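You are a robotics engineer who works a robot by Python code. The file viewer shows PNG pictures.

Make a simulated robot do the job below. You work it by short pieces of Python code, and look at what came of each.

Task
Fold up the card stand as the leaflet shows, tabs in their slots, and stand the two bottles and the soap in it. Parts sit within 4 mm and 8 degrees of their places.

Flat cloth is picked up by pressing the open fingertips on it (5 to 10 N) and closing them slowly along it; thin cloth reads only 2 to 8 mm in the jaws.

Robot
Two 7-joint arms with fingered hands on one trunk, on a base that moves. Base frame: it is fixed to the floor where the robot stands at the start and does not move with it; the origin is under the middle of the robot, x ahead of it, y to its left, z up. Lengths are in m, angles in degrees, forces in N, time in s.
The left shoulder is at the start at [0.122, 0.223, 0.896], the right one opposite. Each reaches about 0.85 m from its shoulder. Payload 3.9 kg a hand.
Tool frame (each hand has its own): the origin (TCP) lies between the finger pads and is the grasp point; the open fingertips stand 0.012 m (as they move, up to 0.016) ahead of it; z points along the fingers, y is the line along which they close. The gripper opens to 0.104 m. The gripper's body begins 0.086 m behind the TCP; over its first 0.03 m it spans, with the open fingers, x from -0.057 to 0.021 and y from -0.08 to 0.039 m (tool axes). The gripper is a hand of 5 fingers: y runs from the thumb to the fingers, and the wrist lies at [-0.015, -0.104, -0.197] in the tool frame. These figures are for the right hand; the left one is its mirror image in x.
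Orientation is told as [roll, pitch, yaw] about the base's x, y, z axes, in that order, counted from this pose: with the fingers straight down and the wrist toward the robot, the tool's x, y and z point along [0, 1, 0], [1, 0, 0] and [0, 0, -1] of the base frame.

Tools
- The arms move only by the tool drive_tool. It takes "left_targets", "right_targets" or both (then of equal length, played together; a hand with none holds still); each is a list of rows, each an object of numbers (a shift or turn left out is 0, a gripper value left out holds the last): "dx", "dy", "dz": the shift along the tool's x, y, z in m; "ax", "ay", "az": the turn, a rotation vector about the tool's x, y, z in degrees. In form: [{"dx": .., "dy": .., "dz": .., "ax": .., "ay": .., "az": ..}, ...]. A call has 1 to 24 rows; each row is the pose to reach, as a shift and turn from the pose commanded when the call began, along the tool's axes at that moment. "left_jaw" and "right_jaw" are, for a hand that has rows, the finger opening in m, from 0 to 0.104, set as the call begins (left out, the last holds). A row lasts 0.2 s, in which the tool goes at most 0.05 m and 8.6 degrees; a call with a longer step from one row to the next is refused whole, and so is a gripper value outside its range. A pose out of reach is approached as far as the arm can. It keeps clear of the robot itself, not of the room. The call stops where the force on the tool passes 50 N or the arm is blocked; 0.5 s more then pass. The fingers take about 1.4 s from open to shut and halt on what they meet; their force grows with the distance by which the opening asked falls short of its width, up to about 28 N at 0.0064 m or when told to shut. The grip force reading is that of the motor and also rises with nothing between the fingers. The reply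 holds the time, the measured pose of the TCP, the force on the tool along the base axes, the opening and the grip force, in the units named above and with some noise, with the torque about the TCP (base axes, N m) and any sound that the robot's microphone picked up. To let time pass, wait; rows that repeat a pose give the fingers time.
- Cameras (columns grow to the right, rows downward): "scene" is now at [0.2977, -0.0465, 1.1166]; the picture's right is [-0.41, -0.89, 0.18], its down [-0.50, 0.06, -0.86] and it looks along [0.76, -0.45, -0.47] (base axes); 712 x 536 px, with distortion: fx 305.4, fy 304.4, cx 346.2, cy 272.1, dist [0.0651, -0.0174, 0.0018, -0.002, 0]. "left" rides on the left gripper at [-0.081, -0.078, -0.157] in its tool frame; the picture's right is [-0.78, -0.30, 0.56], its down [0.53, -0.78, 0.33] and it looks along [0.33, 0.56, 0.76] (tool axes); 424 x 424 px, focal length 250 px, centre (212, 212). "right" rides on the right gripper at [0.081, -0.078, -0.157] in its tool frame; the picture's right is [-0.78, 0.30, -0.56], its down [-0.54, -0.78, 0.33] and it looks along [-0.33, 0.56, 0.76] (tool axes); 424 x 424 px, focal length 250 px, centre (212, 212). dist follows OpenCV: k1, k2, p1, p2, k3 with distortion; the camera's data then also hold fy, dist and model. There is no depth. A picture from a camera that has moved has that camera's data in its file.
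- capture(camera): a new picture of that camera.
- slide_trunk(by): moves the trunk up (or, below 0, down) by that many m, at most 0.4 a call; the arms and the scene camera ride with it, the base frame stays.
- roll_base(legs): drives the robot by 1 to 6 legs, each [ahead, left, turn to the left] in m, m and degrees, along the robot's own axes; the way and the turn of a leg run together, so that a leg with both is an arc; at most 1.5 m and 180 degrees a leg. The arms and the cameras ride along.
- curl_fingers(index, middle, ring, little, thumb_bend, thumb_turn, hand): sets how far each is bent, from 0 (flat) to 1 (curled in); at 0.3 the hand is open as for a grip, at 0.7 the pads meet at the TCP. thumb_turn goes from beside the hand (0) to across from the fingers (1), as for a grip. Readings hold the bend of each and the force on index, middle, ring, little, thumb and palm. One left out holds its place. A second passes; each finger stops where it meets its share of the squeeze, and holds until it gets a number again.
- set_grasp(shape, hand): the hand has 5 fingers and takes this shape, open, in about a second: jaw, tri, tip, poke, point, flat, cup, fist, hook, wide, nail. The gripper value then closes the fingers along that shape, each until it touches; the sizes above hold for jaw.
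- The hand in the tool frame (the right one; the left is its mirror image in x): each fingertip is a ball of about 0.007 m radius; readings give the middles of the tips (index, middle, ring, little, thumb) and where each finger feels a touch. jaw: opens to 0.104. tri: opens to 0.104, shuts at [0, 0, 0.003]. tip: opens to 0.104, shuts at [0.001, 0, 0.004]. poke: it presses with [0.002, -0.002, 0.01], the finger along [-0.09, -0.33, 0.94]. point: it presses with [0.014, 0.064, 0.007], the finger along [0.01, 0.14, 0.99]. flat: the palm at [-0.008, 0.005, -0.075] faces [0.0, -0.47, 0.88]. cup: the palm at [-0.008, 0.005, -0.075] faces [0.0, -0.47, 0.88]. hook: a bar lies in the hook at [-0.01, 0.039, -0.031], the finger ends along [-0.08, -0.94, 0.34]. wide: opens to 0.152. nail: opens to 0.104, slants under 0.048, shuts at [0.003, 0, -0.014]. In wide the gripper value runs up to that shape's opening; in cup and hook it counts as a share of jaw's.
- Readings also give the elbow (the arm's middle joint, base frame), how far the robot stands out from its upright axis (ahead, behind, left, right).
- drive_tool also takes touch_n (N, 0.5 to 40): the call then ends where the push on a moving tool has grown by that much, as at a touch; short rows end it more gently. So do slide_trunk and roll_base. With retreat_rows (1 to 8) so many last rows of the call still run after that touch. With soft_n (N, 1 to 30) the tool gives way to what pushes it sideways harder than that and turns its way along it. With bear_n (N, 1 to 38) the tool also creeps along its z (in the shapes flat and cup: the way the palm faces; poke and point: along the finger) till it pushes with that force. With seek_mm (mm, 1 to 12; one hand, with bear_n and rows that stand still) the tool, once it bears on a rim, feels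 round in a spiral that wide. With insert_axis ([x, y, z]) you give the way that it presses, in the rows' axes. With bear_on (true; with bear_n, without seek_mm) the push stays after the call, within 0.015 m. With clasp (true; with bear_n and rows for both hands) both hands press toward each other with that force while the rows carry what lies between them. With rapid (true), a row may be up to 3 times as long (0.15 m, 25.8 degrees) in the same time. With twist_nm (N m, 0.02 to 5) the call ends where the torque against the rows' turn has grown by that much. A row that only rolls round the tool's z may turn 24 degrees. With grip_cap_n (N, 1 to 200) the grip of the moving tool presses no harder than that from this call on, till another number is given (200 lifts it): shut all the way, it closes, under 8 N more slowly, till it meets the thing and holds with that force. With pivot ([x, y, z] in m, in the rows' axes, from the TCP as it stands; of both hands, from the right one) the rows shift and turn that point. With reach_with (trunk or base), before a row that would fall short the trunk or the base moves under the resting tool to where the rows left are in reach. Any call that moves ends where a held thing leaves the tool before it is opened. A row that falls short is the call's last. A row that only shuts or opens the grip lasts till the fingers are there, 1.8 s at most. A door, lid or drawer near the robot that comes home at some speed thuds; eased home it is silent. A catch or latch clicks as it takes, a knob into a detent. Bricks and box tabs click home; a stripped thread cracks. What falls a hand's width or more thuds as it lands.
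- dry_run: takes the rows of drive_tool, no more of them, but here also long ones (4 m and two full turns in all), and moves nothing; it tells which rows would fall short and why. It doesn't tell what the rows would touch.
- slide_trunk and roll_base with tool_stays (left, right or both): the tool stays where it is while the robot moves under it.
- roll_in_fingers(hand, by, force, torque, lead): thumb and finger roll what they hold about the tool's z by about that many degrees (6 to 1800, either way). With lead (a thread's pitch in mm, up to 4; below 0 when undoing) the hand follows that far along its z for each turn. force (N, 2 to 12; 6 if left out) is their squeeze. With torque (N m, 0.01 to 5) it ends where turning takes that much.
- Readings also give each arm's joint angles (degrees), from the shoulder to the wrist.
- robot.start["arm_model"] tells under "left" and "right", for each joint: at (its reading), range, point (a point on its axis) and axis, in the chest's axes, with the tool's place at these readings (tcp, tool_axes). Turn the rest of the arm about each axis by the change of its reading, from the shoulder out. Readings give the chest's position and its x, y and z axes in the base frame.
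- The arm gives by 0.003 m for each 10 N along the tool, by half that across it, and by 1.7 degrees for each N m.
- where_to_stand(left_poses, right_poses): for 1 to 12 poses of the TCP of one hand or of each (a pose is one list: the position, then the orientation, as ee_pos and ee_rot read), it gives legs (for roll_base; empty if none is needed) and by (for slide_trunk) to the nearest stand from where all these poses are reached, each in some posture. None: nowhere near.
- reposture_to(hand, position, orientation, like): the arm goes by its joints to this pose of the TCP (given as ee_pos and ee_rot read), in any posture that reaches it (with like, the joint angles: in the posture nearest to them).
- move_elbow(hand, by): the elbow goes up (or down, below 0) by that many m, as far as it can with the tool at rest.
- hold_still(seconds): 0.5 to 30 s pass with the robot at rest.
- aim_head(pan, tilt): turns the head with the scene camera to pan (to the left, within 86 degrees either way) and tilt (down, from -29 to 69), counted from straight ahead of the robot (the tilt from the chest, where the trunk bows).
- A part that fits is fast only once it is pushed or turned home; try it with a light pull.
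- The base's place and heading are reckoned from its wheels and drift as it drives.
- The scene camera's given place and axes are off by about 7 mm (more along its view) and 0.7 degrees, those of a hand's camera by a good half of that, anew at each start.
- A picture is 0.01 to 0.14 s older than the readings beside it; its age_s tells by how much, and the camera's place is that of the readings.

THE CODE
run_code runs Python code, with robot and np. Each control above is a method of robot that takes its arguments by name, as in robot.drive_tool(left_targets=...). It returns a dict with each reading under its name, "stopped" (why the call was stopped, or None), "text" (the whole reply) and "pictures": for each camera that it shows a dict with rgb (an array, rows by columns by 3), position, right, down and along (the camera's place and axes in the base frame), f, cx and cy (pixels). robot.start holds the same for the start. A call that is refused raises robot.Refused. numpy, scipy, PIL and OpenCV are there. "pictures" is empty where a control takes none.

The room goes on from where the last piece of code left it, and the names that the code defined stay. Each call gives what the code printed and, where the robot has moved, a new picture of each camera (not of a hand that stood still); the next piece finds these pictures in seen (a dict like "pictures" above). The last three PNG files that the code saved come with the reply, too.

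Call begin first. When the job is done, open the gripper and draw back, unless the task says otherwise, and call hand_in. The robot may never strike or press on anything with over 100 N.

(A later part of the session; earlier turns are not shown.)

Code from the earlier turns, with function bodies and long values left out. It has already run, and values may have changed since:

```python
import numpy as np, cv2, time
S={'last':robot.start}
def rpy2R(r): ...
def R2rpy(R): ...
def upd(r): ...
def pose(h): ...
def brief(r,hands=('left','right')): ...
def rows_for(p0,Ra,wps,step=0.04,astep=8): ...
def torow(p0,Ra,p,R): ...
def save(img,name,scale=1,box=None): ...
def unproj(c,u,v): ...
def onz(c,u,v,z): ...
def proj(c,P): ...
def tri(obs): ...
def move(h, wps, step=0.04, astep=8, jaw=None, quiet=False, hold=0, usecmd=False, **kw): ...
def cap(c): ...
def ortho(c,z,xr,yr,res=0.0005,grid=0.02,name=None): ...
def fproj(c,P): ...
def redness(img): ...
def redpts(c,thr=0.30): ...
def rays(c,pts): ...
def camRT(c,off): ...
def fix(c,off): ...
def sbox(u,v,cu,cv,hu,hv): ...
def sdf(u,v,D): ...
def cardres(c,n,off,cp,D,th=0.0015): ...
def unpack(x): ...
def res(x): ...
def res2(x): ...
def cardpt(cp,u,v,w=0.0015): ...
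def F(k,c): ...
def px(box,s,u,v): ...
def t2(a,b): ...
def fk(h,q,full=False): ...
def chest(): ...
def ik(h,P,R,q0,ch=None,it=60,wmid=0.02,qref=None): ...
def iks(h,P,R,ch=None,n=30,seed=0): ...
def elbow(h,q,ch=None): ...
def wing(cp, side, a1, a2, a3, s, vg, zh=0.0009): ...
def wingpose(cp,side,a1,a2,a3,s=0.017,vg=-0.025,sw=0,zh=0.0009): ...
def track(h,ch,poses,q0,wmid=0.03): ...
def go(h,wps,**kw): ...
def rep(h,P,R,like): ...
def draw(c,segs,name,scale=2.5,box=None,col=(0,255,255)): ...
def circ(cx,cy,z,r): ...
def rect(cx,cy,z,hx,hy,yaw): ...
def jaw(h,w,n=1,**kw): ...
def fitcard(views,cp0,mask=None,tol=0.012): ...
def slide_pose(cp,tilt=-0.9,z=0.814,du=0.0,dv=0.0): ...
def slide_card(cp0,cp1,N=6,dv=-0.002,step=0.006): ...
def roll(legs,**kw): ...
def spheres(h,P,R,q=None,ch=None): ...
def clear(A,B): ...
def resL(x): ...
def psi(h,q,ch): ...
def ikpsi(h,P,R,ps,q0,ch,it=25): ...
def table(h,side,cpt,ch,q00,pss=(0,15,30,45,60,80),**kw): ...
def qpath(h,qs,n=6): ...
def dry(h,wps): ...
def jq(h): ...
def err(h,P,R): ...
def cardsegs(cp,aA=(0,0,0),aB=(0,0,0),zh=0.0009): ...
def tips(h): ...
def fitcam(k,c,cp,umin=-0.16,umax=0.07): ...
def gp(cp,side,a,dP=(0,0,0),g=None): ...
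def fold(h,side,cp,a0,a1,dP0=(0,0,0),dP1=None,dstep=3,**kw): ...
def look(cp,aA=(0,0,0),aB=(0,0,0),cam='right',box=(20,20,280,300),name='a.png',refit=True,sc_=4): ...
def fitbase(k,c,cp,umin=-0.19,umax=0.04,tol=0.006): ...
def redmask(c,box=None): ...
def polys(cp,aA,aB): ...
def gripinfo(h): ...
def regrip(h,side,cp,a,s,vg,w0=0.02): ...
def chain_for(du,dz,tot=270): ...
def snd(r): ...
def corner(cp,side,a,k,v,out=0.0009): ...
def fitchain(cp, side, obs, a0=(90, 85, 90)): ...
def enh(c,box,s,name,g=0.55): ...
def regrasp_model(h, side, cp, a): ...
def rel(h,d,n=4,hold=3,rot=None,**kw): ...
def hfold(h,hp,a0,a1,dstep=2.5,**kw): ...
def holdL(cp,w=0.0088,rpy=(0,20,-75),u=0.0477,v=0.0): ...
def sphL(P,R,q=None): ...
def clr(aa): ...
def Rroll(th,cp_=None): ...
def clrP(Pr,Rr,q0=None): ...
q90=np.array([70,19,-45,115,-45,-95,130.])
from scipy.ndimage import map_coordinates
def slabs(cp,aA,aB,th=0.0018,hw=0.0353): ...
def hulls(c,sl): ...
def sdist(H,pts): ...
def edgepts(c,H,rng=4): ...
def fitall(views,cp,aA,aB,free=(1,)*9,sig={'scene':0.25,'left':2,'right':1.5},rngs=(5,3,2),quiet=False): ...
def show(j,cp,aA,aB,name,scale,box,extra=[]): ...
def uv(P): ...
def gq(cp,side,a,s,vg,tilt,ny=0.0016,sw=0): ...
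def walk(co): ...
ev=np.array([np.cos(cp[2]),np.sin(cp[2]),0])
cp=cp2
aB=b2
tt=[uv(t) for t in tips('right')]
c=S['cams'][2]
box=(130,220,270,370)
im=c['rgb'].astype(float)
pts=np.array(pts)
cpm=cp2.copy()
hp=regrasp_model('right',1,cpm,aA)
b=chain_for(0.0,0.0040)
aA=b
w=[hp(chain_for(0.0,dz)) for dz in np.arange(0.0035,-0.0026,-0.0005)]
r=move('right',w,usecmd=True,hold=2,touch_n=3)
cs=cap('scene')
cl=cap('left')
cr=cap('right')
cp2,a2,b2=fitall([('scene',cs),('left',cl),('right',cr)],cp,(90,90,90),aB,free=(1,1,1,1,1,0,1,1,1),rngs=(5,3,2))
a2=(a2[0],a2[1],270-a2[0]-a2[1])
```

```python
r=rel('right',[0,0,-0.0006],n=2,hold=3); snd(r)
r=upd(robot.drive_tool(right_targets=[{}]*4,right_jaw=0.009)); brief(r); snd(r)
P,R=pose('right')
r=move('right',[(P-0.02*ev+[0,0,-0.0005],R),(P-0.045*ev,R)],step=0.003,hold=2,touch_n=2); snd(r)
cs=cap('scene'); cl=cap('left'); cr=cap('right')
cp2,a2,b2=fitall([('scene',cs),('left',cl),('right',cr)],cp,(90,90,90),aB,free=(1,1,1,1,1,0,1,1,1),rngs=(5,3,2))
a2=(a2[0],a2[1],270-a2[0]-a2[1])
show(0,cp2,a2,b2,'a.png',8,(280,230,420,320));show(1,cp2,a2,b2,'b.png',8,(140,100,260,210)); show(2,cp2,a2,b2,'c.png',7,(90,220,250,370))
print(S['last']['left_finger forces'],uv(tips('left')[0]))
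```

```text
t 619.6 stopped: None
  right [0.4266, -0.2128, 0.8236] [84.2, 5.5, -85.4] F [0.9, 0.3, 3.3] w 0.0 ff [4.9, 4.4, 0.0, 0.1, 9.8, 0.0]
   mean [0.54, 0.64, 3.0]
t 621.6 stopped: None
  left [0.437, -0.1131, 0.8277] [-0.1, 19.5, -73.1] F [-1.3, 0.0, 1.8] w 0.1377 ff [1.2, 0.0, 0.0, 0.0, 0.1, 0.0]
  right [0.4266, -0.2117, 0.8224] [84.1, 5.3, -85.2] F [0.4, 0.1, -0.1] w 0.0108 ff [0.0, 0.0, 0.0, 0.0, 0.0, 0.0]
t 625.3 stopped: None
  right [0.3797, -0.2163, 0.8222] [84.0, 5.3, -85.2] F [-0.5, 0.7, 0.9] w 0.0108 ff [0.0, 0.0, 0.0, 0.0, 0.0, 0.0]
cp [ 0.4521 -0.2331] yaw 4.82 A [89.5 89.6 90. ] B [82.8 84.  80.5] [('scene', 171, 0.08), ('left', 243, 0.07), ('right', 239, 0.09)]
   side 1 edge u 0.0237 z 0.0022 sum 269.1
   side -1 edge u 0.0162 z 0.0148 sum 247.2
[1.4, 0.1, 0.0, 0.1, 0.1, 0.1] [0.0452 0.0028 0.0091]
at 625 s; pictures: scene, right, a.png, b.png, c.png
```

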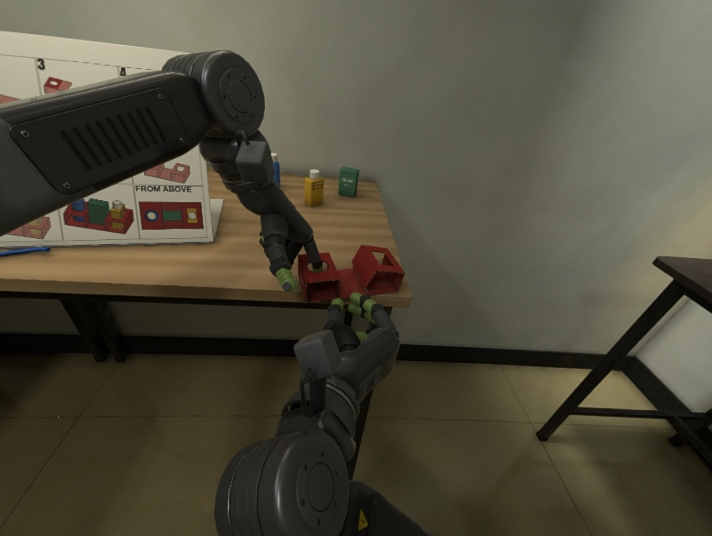

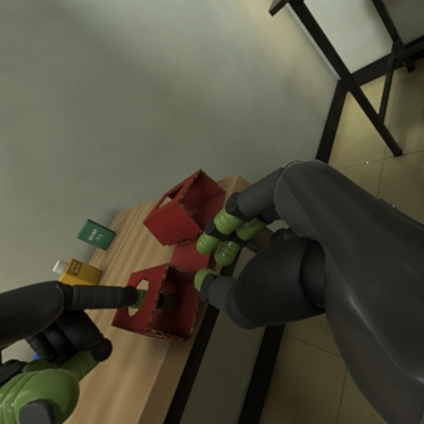

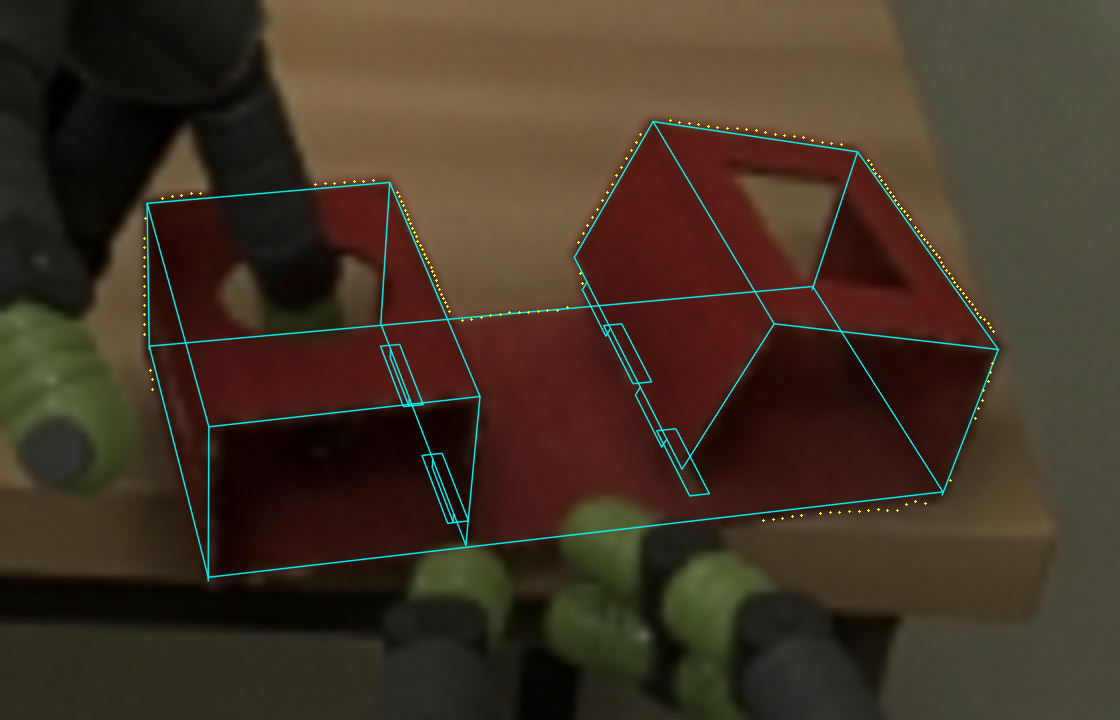

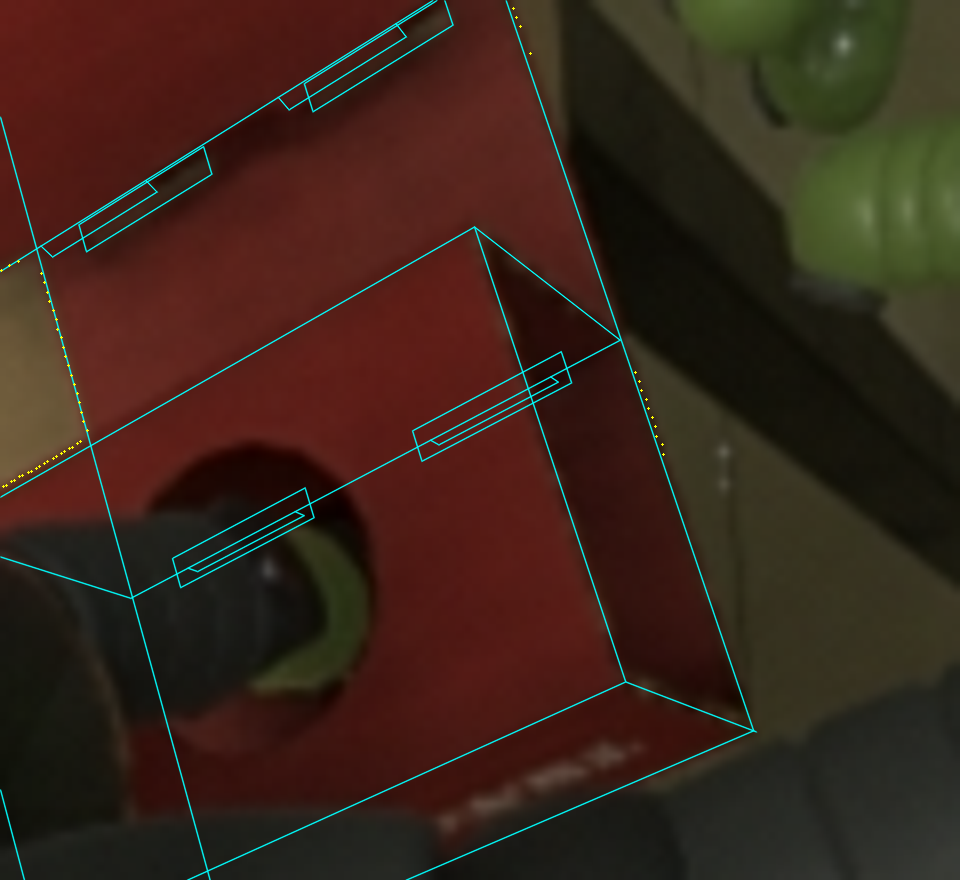

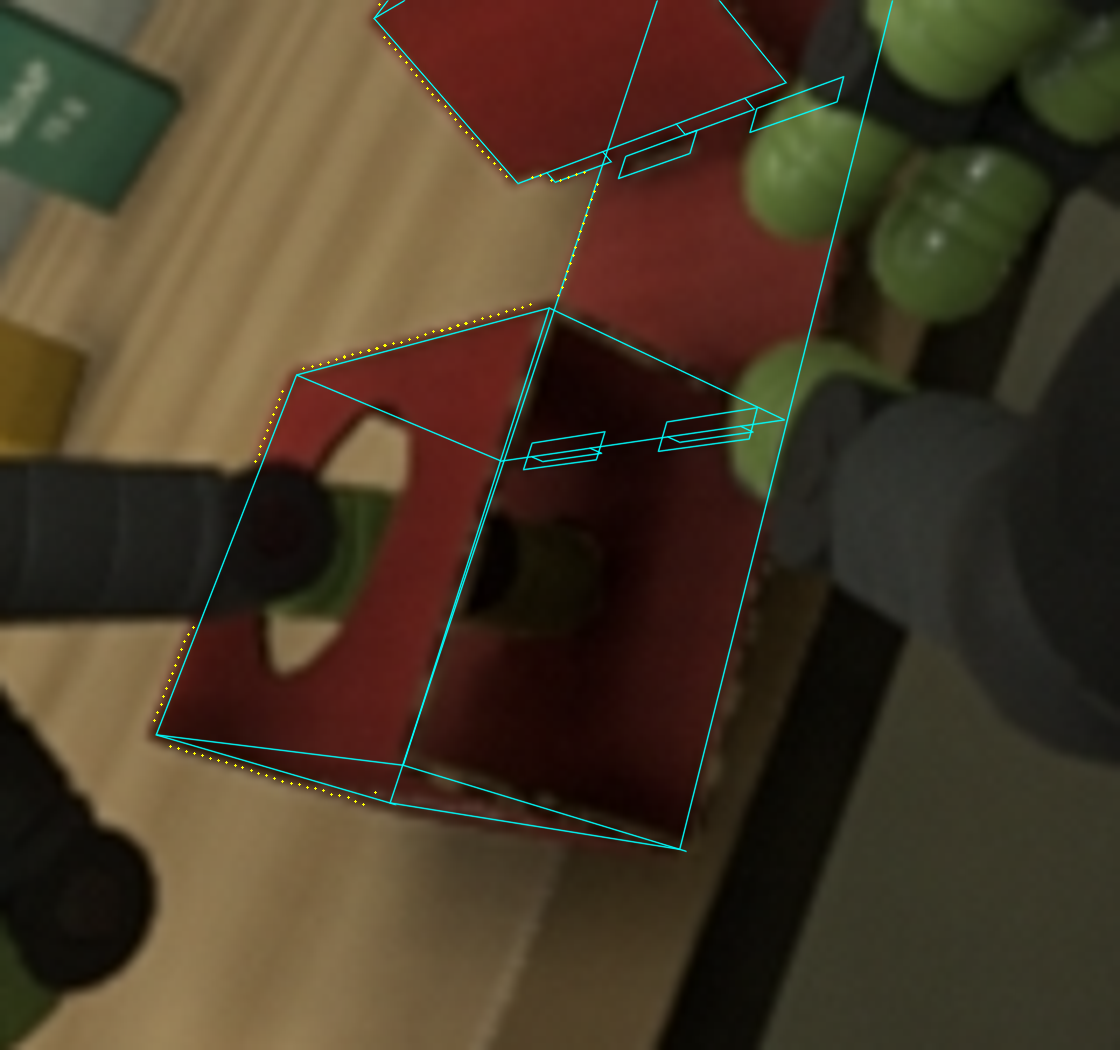

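```python
cp=cp2; aA=(89.5,89.8,90.7); aB=b2
r=rel('left',[0,0,-0.001],n=2,hold=4)
ev=np.array([np.cos(cp[2]),np.sin(cp[2]),0])
Pg,Rg=gq(cp,-1,aB,0.0125,-0.025,7,ny=0.0012)
Pm=np.array([0.378,-0.275,0.842])
w=[(Pm,Rroll(t)) for t in (90,120,150,180,210,238)]+[(Pg-0.045*ev,Rg)]
print([clrP(*x,q90) for x in w])
r=go('right',w,step=0.015,astep=7,hold=2); jq('right'); print(err('right',*w[-1])); brief(S['last'])
cs=cap('scene'); cl=cap('left'); cr=cap('right')
cp2,a2,b2=fitall([('scene',cs),('left',cl)],cp,aA,aB,free=(1,1,1,1,1,0,1,1,1),rngs=(5,3,2))
show(0,cp2,a2,b2,'a.png',8,(280,230,420,320),tips('right'));show(1,cp2,a2,b2,'b.png',5,(90,20,320,220),tips('right'))
print(S['last']['left_finger forces'],uv(tips('left')[0]))
```

```text
t 626.6 stopped: None
  left [0.4365, -0.1132, 0.8272] [-0.1, 19.4, -73.0] F [0.7, 0.3, 1.1] w 0.1378 ff [2.1, 0.0, 0.0, 0.0, 0.1, 0.0]
   mean [0.05, 0.02, 2.11]
[(0.085, 15, 4), (0.092, 14, 0), (0.092, 14, 0), (0.092, 14, 0), (0.092, 14, 0), (0.092, 14, 0), (0.078, 14, 0)]
t 634.4 stopped: None
  right [0.386, -0.2633, 0.8357] [-89.7, -29.8, 94.9] F [-0.1, 0.4, 0.1] w 0.0108 ff [0.0, 0.0, 0.0, 0.1, 0.0, 0.0]
  q [79.8, 67.1, -69.9, 125.8, -64.8, -26.4, 69.7] elbow [0.0114, -0.6193, 0.8166] psi 85
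(array([ 1.6, -0.8,  0.1]), array([0. , 0.3, 0.2]))
t 634.4 stopped: None
  left [0.436, -0.1133, 0.8263] [-0.1, 19.5, -73.0] F [-0.6, 0.7, 1.8] w 0.138 ff [1.9, 0.0, 0.0, 0.0, 0.0, 0.0]
  right [0.386, -0.2633, 0.8357] [-89.7, -29.8, 94.9] F [-0.1, 0.4, 0.1] w 0.0108 ff [0.0, 0.0, 0.0, 0.1, 0.0, 0.0]
cp [ 0.4536 -0.2335] yaw 5.25 A [89.5 89.3 90.7] B [82.1 84.5 80.8] [('scene', 148, 0.07), ('left', 215, 0.07)]
   side 1 edge u 0.0239 z 0.0025 sum 269.5
   side -1 edge u 0.0168 z 0.0148 sum 247.4
[1.9, 0.0, 0.0, 0.0, 0.0, 0.0] [0.0447 0.0022 0.0078]
at 634 s; pictures: scene, right, a.png, b.png
```

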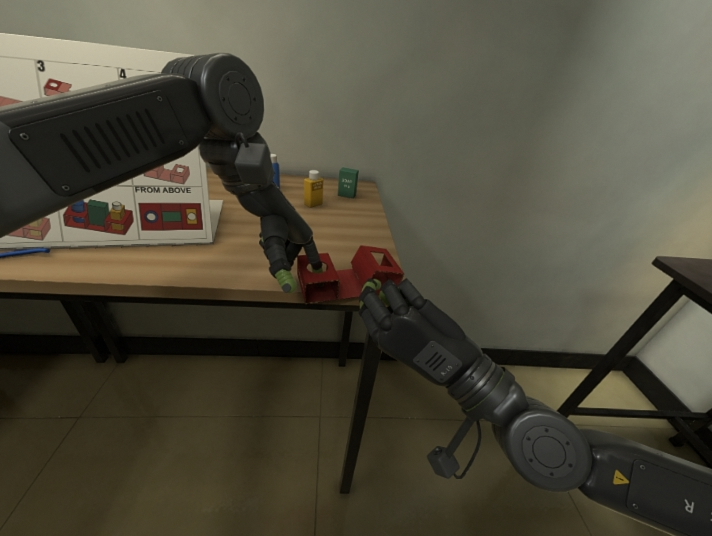

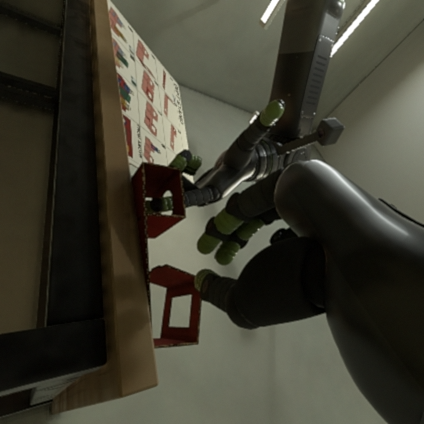

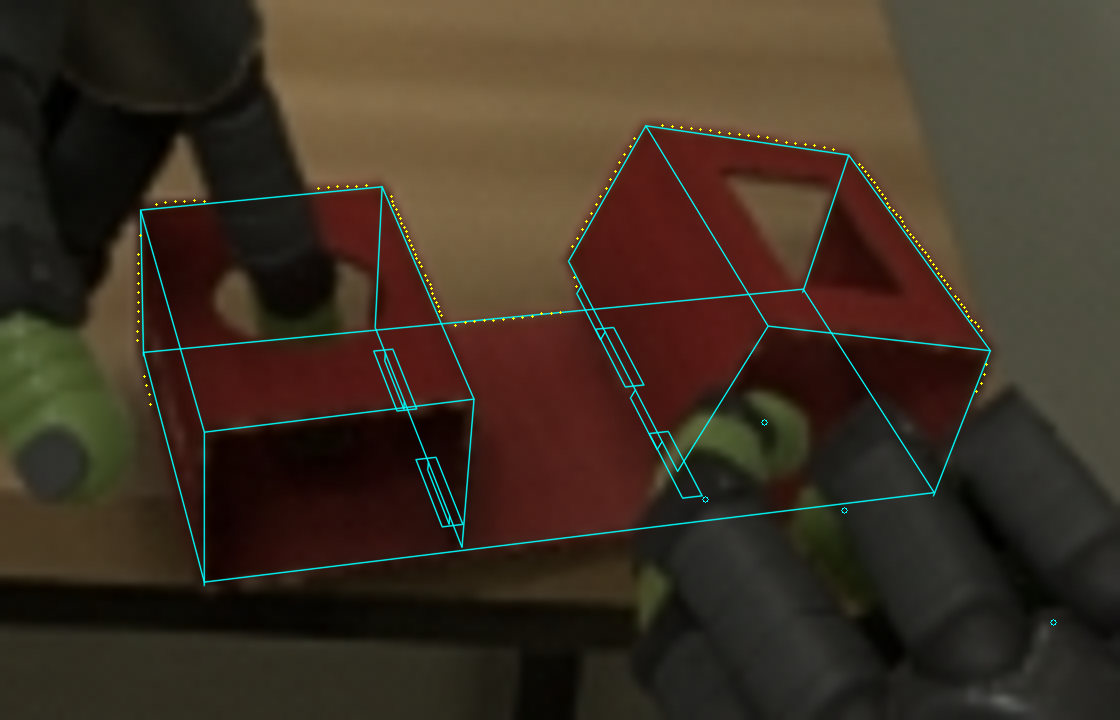

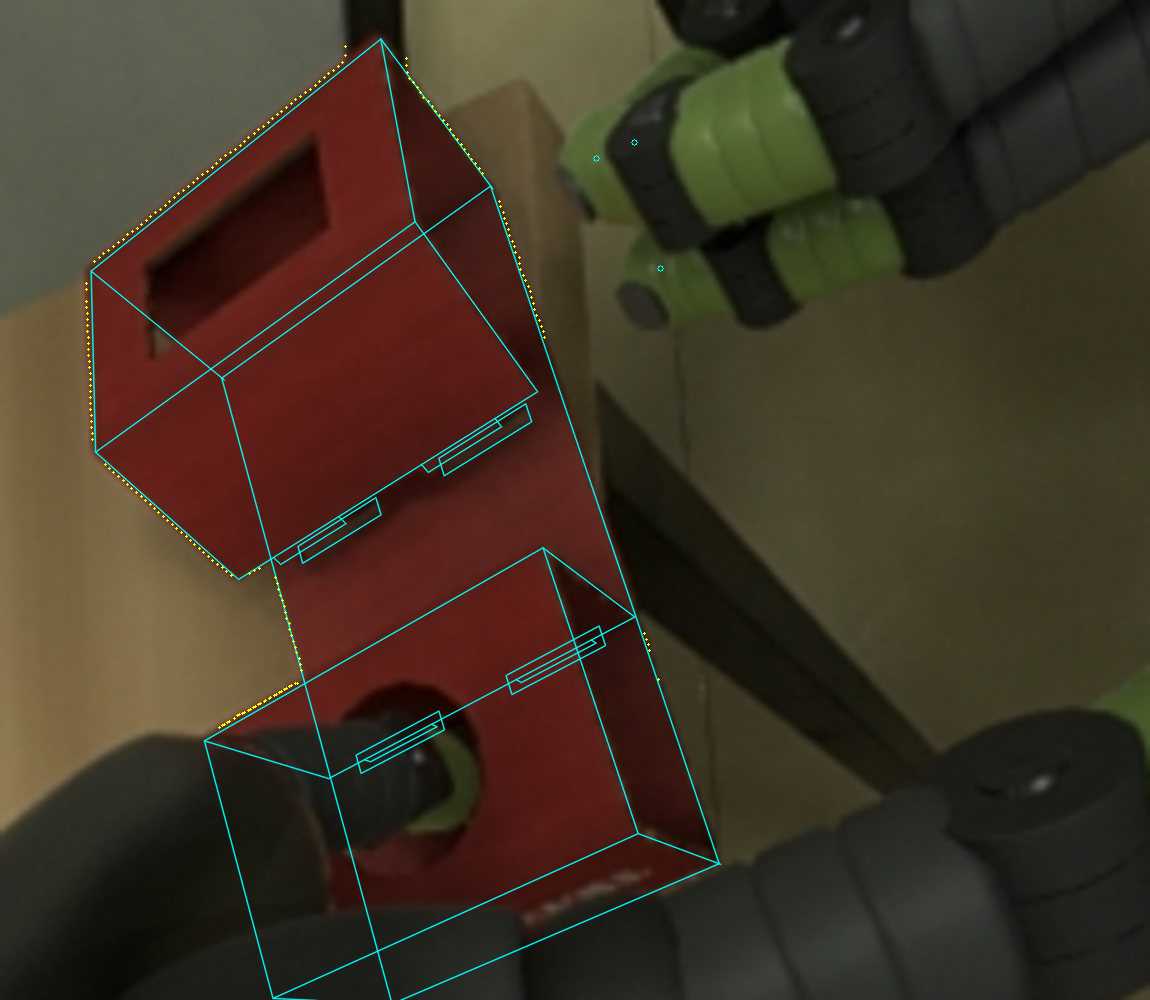

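```python
r=rel('left',[0,0,-0.001],n=2,hold=4)
cp=np.array([0.4530,-0.2334,np.radians(5.1)]); aB=(82.5,84.2,80.7)
ev=np.array([np.cos(cp[2]),np.sin(cp[2]),0])
Pg,Rg=gq(cp,-1,aB,0.0125,-0.025,7,ny=0.0012)
r=move('right',[(Pg-0.025*ev,Rg),(Pg,Rg)],step=0.003,hold=3,touch_n=2); print(err('right',Pg,Rg))
cs=cap('scene'); cl=cap('left'); cr=cap('right')
cp2,a2,b2=fitall([('scene',cs),('left',cl)],cp,aA,aB,free=(1,1,1,1,1,0,1,1,1),rngs=(5,3,2))
show(0,cp2,a2,b2,'a.png',8,(280,230,420,320),tips('right'));show(1,cp2,a2,b2,'b.png',5,(90,20,320,220),tips('right'))
draw(F('right',cr),cardsegs(cp2,a2,b2)+tips('right'),'c.png',5,(110,140,300,380))
print([uv(t) for t in tips('right')],S['last']['left_finger forces'])
```

```text
t 635.7 stopped: None
  left [0.437, -0.1138, 0.8253] [0.0, 19.1, -73.0] F [-1.0, -0.3, 4.5] w 0.138 ff [3.8, 0.1, 0.1, 0.0, 0.1, 0.0]
   mean [-0.47, 0.66, 3.86]
t 639.7 stopped: None
  right [0.4298, -0.2603, 0.836] [-90.0, -29.5, 95.0] F [-0.2, 0.0, 0.2] w 0.0108 ff [0.1, 0.0, 0.0, 0.1, 0.1, 0.0]
(array([-0.4, -0.9,  0.4]), array([-0.1, -0. , -0.1]))
cp [ 0.4536 -0.2336] yaw 5.21 A [89.4 89.7 90.7] B [82.2 84.5 80.5] [('scene', 111, 0.07), ('left', 172, 0.06)]
   side 1 edge u 0.0241 z 0.0023 sum 269.8
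   side -1 edge u 0.0166 z 0.0148 sum 247.3
[array([-0.0099, -0.0215,  0.0346]), array([-0.0186, -0.0211,  0.0498]), array([-0.0424, -0.0808,  0.0542]), array([-0.0495, -0.0874,  0.0636]), array([-0.0357, -0.0236,  0.0302])] [3.5, 0.0, 0.0, 0.0, 0.1, 0.0]
at 640 s; pictures: scene, right, a.png, b.png, c.png
```

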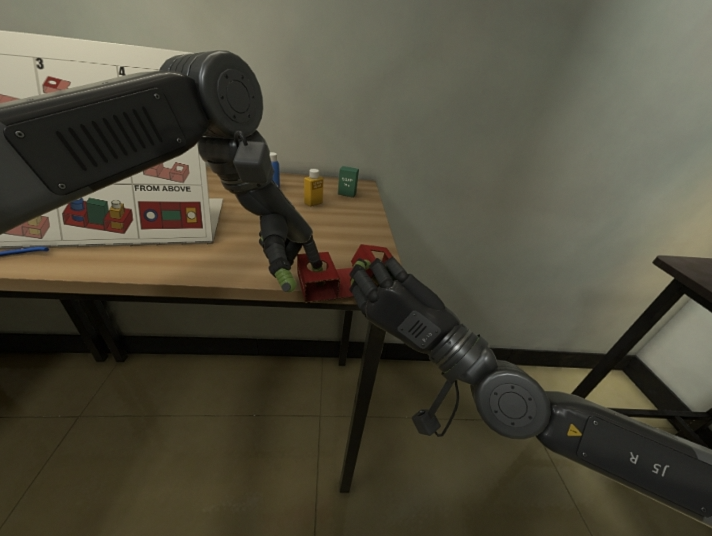

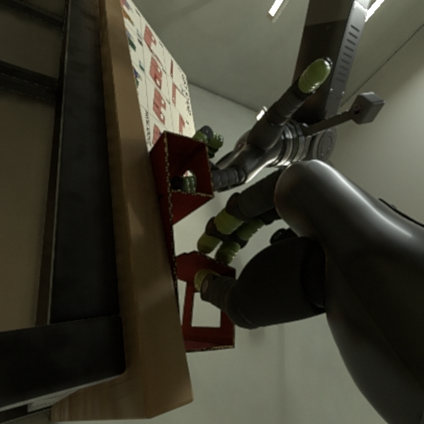

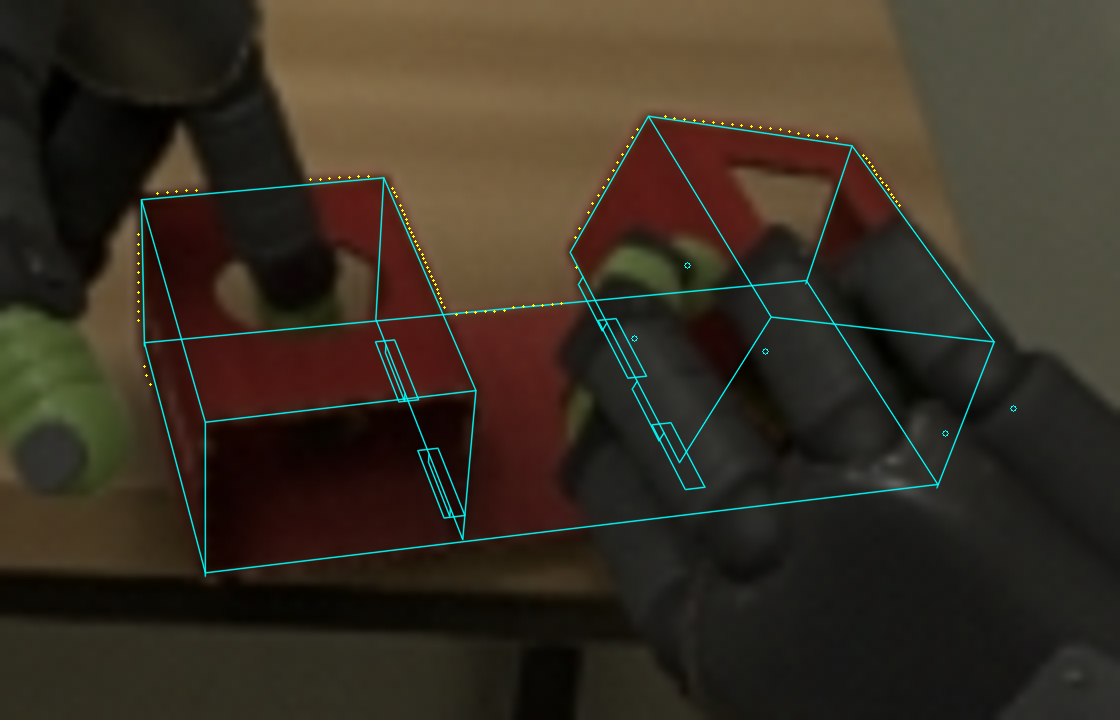

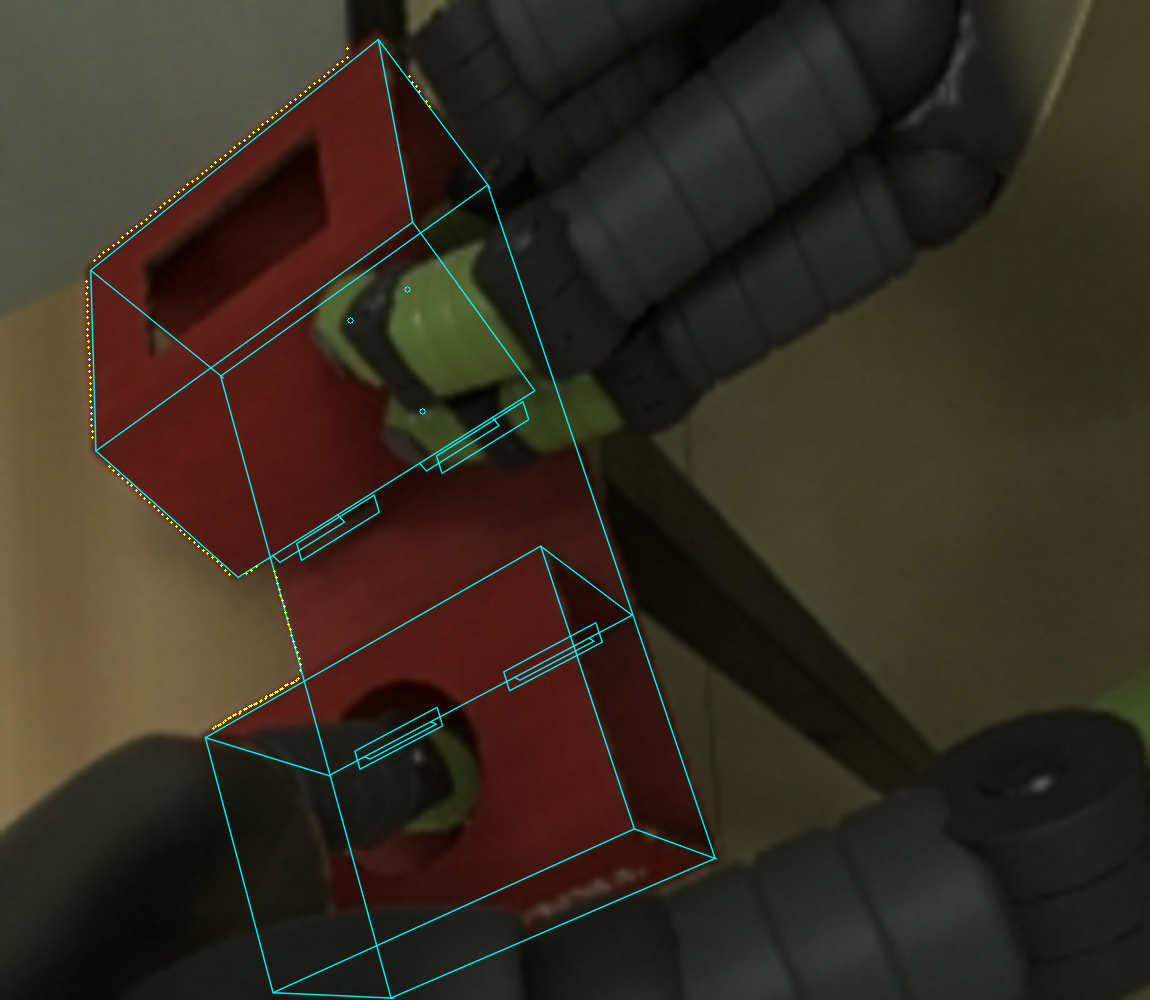

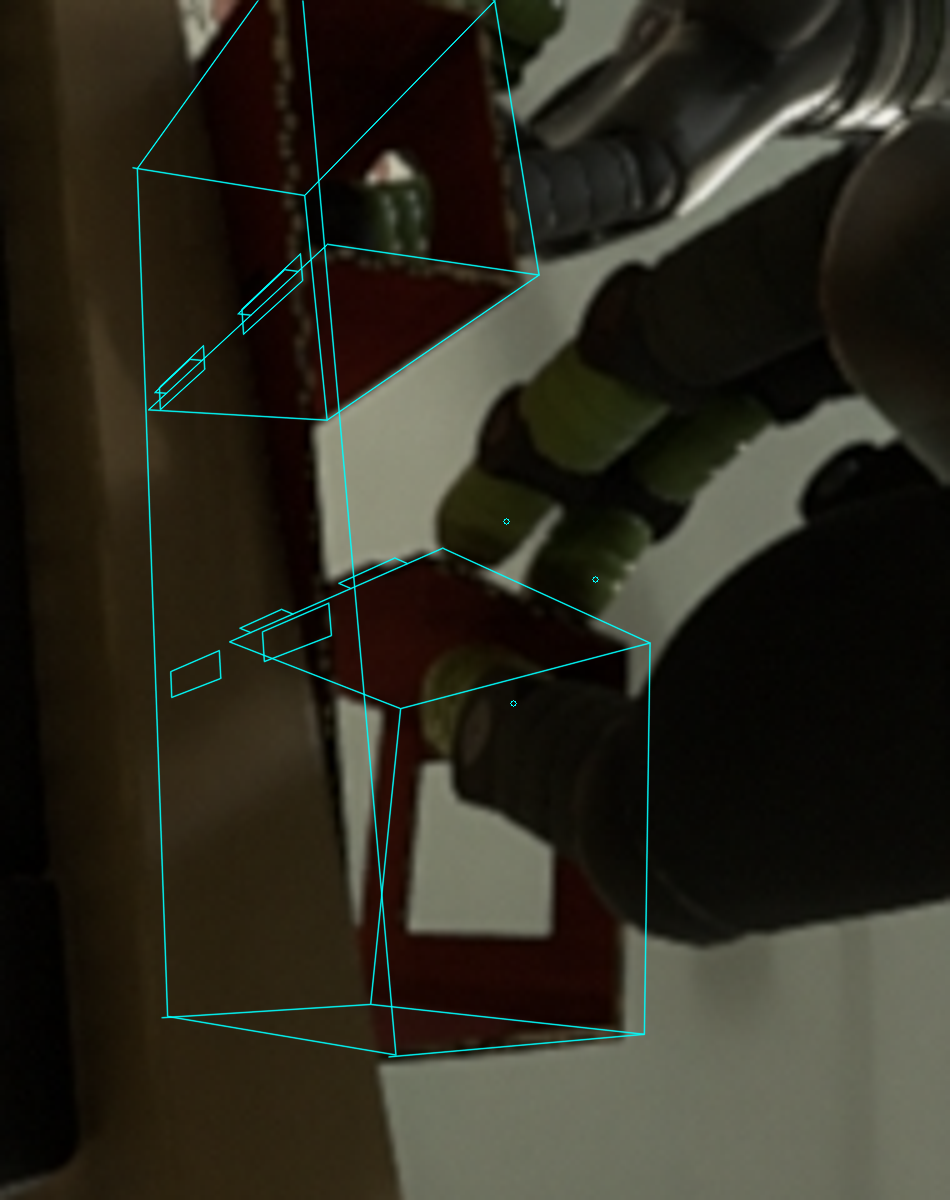

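```python
r=upd(robot.drive_tool(right_targets=[{}]*4,right_jaw=0.0,grip_cap_n=12)); brief(r); gripinfo('right')
cs=cap('scene'); cl=cap('left')
cp2,a2,b2=fitall([('scene',cs),('left',cl)],cp2,aA,aB,free=(1,1,1,1,1,0,1,1,1),rngs=(5,3,2))
tt=[uv(t) for t in tips('right')]; print('wall angle from tips %.1f'%(np.degrees(np.arctan2(tt[0][2]-tt[1][2],-(tt[0][0]-tt[1][0])))%360))
cp=cp2; aB=b2
hp=regrasp_model('right',-1,cp,aB)
b=chain_for(0.0,0.0055)
r=hfold('right',hp,aB,b,touch_n=3); aB=b
cs=cap('scene'); cl=cap('left'); cr=cap('right')
cp2,a2,b2=fitall([('scene',cs),('left',cl)],cp,aA,aB,free=(1,1,1,1,1,0,1,1,1),rngs=(5,3,2))
show(0,cp2,a2,b2,'a.png',8,(280,230,420,320));show(1,cp2,a2,b2,'b.png',6,(90,20,280,190))
enh(cl,(125,85,215,150),12,'c.png',g=0.5)
tt=[uv(t) for t in tips('right')]; print(tt,'wall angle from tips %.1f'%(np.degrees(np.arctan2(tt[0][2]-tt[1][2],-(tt[0][0]-tt[1][0])))%360))
```

```text
t 641.3 stopped: None
  left [0.4371, -0.1138, 0.8253] [0.0, 19.1, -73.0] F [0.7, -0.4, 2.7] w 0.1381 ff [3.3, 0.1, 0.0, 0.1, 0.0, 0.0]
  right [0.4297, -0.2599, 0.8361] [-90.0, -29.4, 95.0] F [-0.3, 1.5, 0.3] w 0.0 ff [6.1, 5.5, 0.0, 0.0, 10.8, 0.0]
tips [[0.0096, 0.0034, 0.0044], [-0.0087, 0.0058, 0.0039], [-0.0001, -0.0071, 0.0034]] tilt 7.5 ny 0.0013
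cp [ 0.4513 -0.2392] yaw 4.81 A [79.9 97.9 90.7] B [91.7 75.3 78.7] [('scene', 118, 0.12), ('left', 258, 0.06)]
   side 1 edge u 0.0292 z 0.0028 sum 268.5
   side -1 edge u 0.0099 z 0.0153 sum 245.7
wall angle from tips 248.3
hand in wall frame (s,n,v) [ 0.0125 -0.0007 -0.0227]
(90.5, 82.9, 96.6) stop: None [-0.4  0.1 -1.1] [ 0.1 -0.   0. ] F [0.35, 0.55, 0.26] ff [6.1, 5.5, 0.1, 0.1, 11.1, 0.0] | hold [0.6, 0.9, 3.5]
cp [ 0.4516 -0.24  ] yaw 4.53 A [80.1 97.7 90.7] B [91.3 82.  94.1] [('scene', 142, 0.08), ('left', 247, 0.06)]
   side 1 edge u 0.0290 z 0.0028 sum 268.5
   side -1 edge u 0.0219 z 0.0071 sum 267.5
[array([-0.0173, -0.0192,  0.0202]), array([-0.0181, -0.0193,  0.0371]), array([-0.0307, -0.0893,  0.052 ]), array([-0.0316, -0.0937,  0.0643]), array([-0.0301, -0.0197,  0.0273])] wall angle from tips 267.3
at 644 s; pictures: scene, right, a.png, b.png, c.png
```

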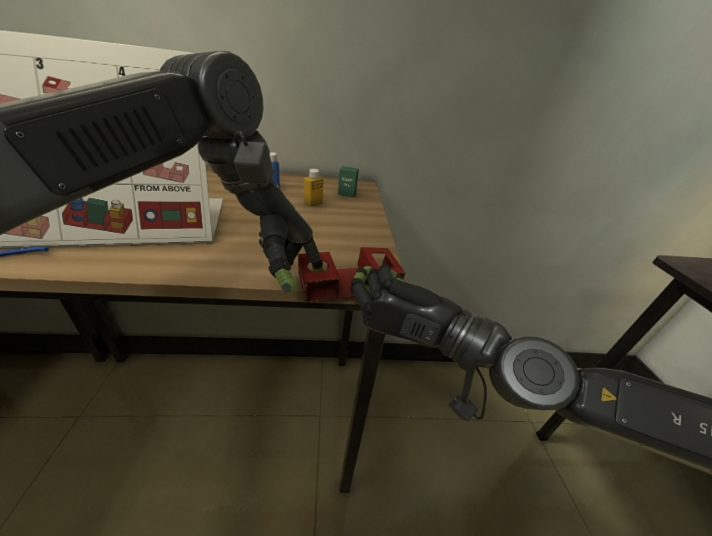

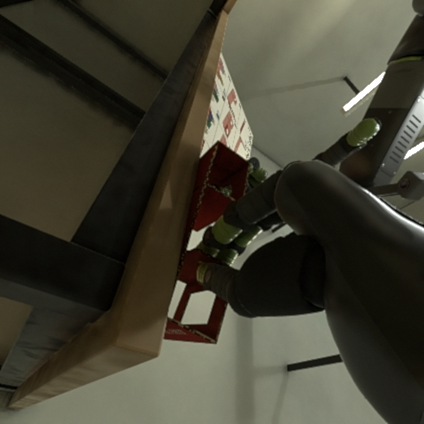

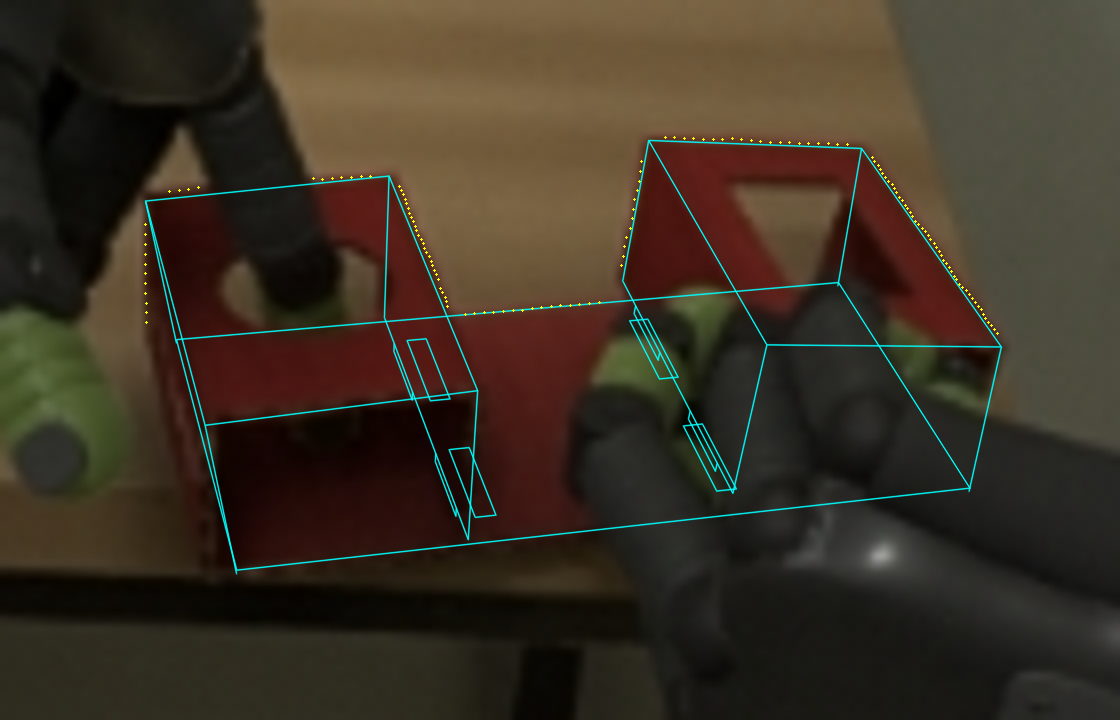

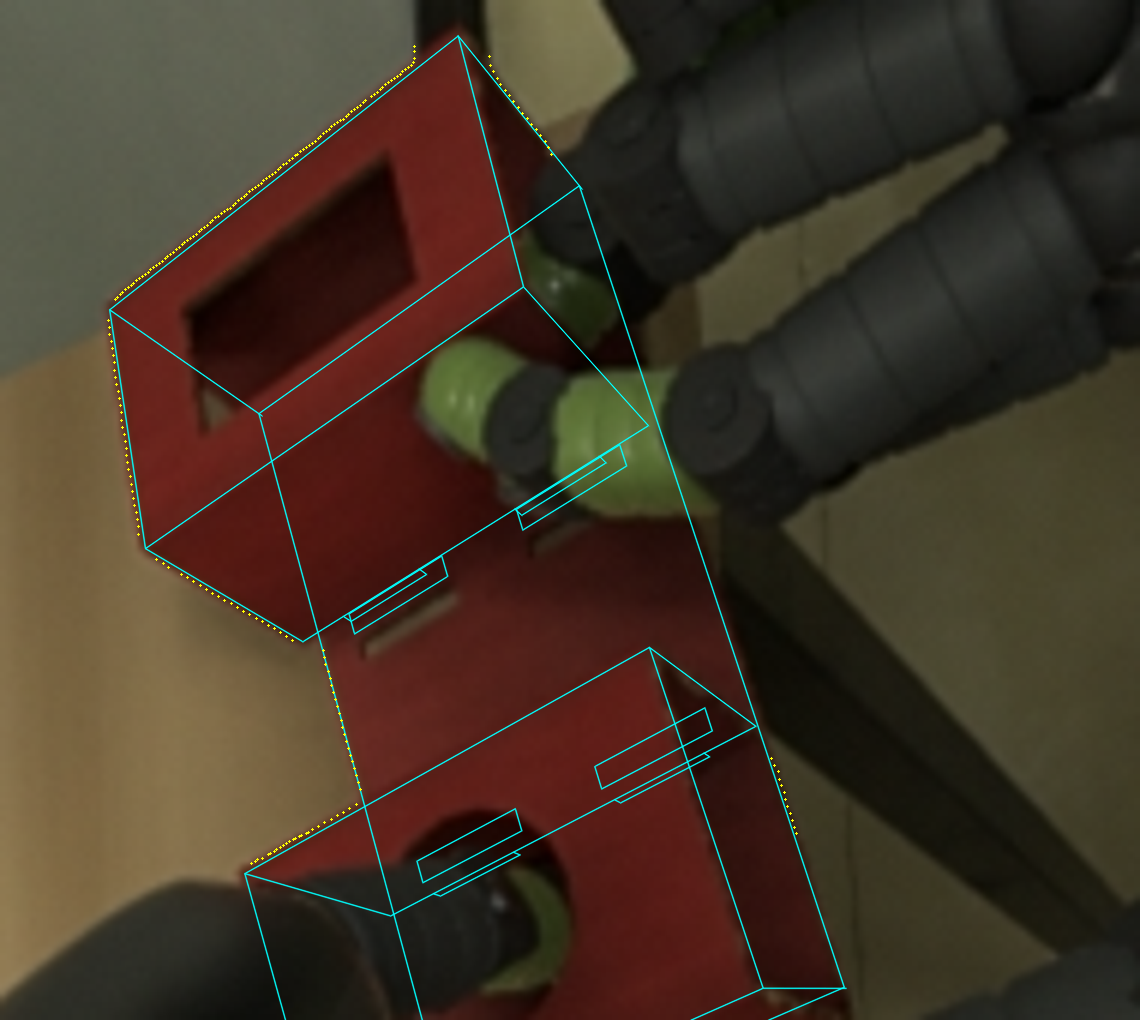

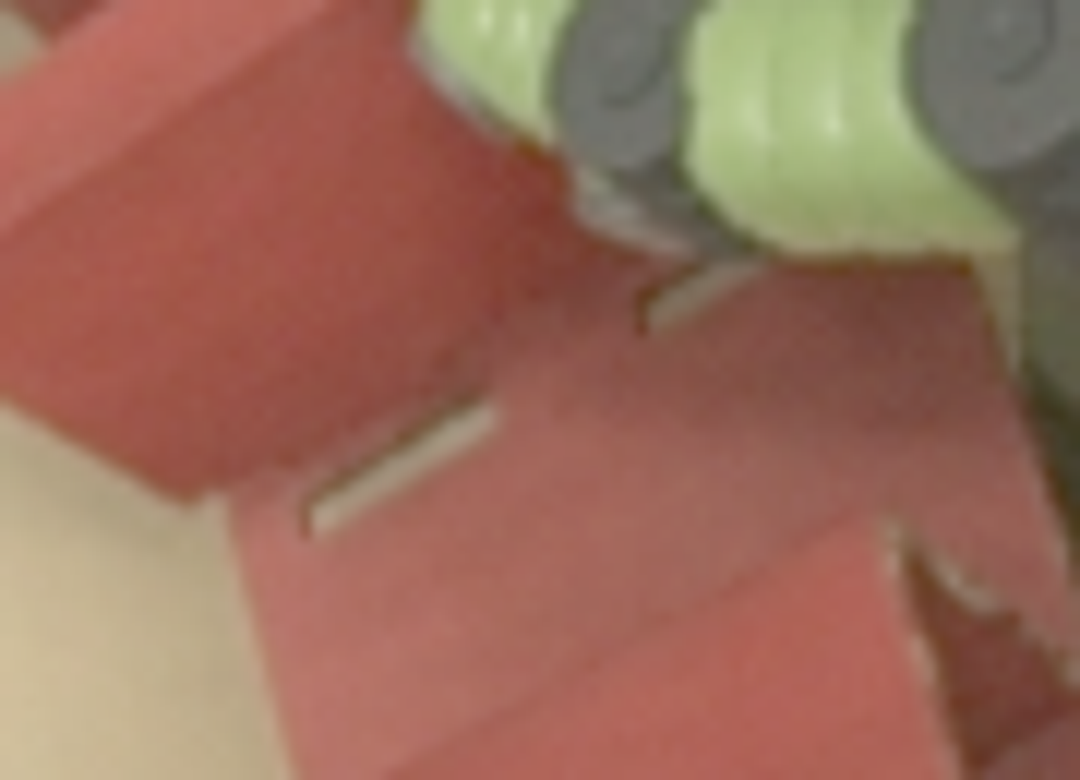

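```python
aA=(89.5,89.7,90.8)
cp2,a2,b2=fitall([('scene',cs),('left',cl)],np.array([0.453,-0.2338,np.radians(5)]),aA,(82,91,94),free=(1,1,1,0,0,0,1,1,1),rngs=(5,3,2))
show(0,cp2,a2,b2,'a.png',8,(280,230,420,320));show(1,cp2,a2,b2,'b.png',6,(90,20,280,190))
draw(S['cams'][1],cardsegs(cp2,a2,b2),'c.png',12,(125,85,215,150))
```

```text
cp [ 0.4519 -0.2346] yaw 4.33 A [89.5 89.7 90.8] B [82.5 90.5 94.1] [('scene', 147, 0.06), ('left', 246, 0.05)]
   side 1 edge u 0.0242 z 0.0022 sum 270.0
   side -1 edge u 0.0271 z 0.0070 sum 267.1
at 644 s; pictures: a.png, b.png, c.png
```

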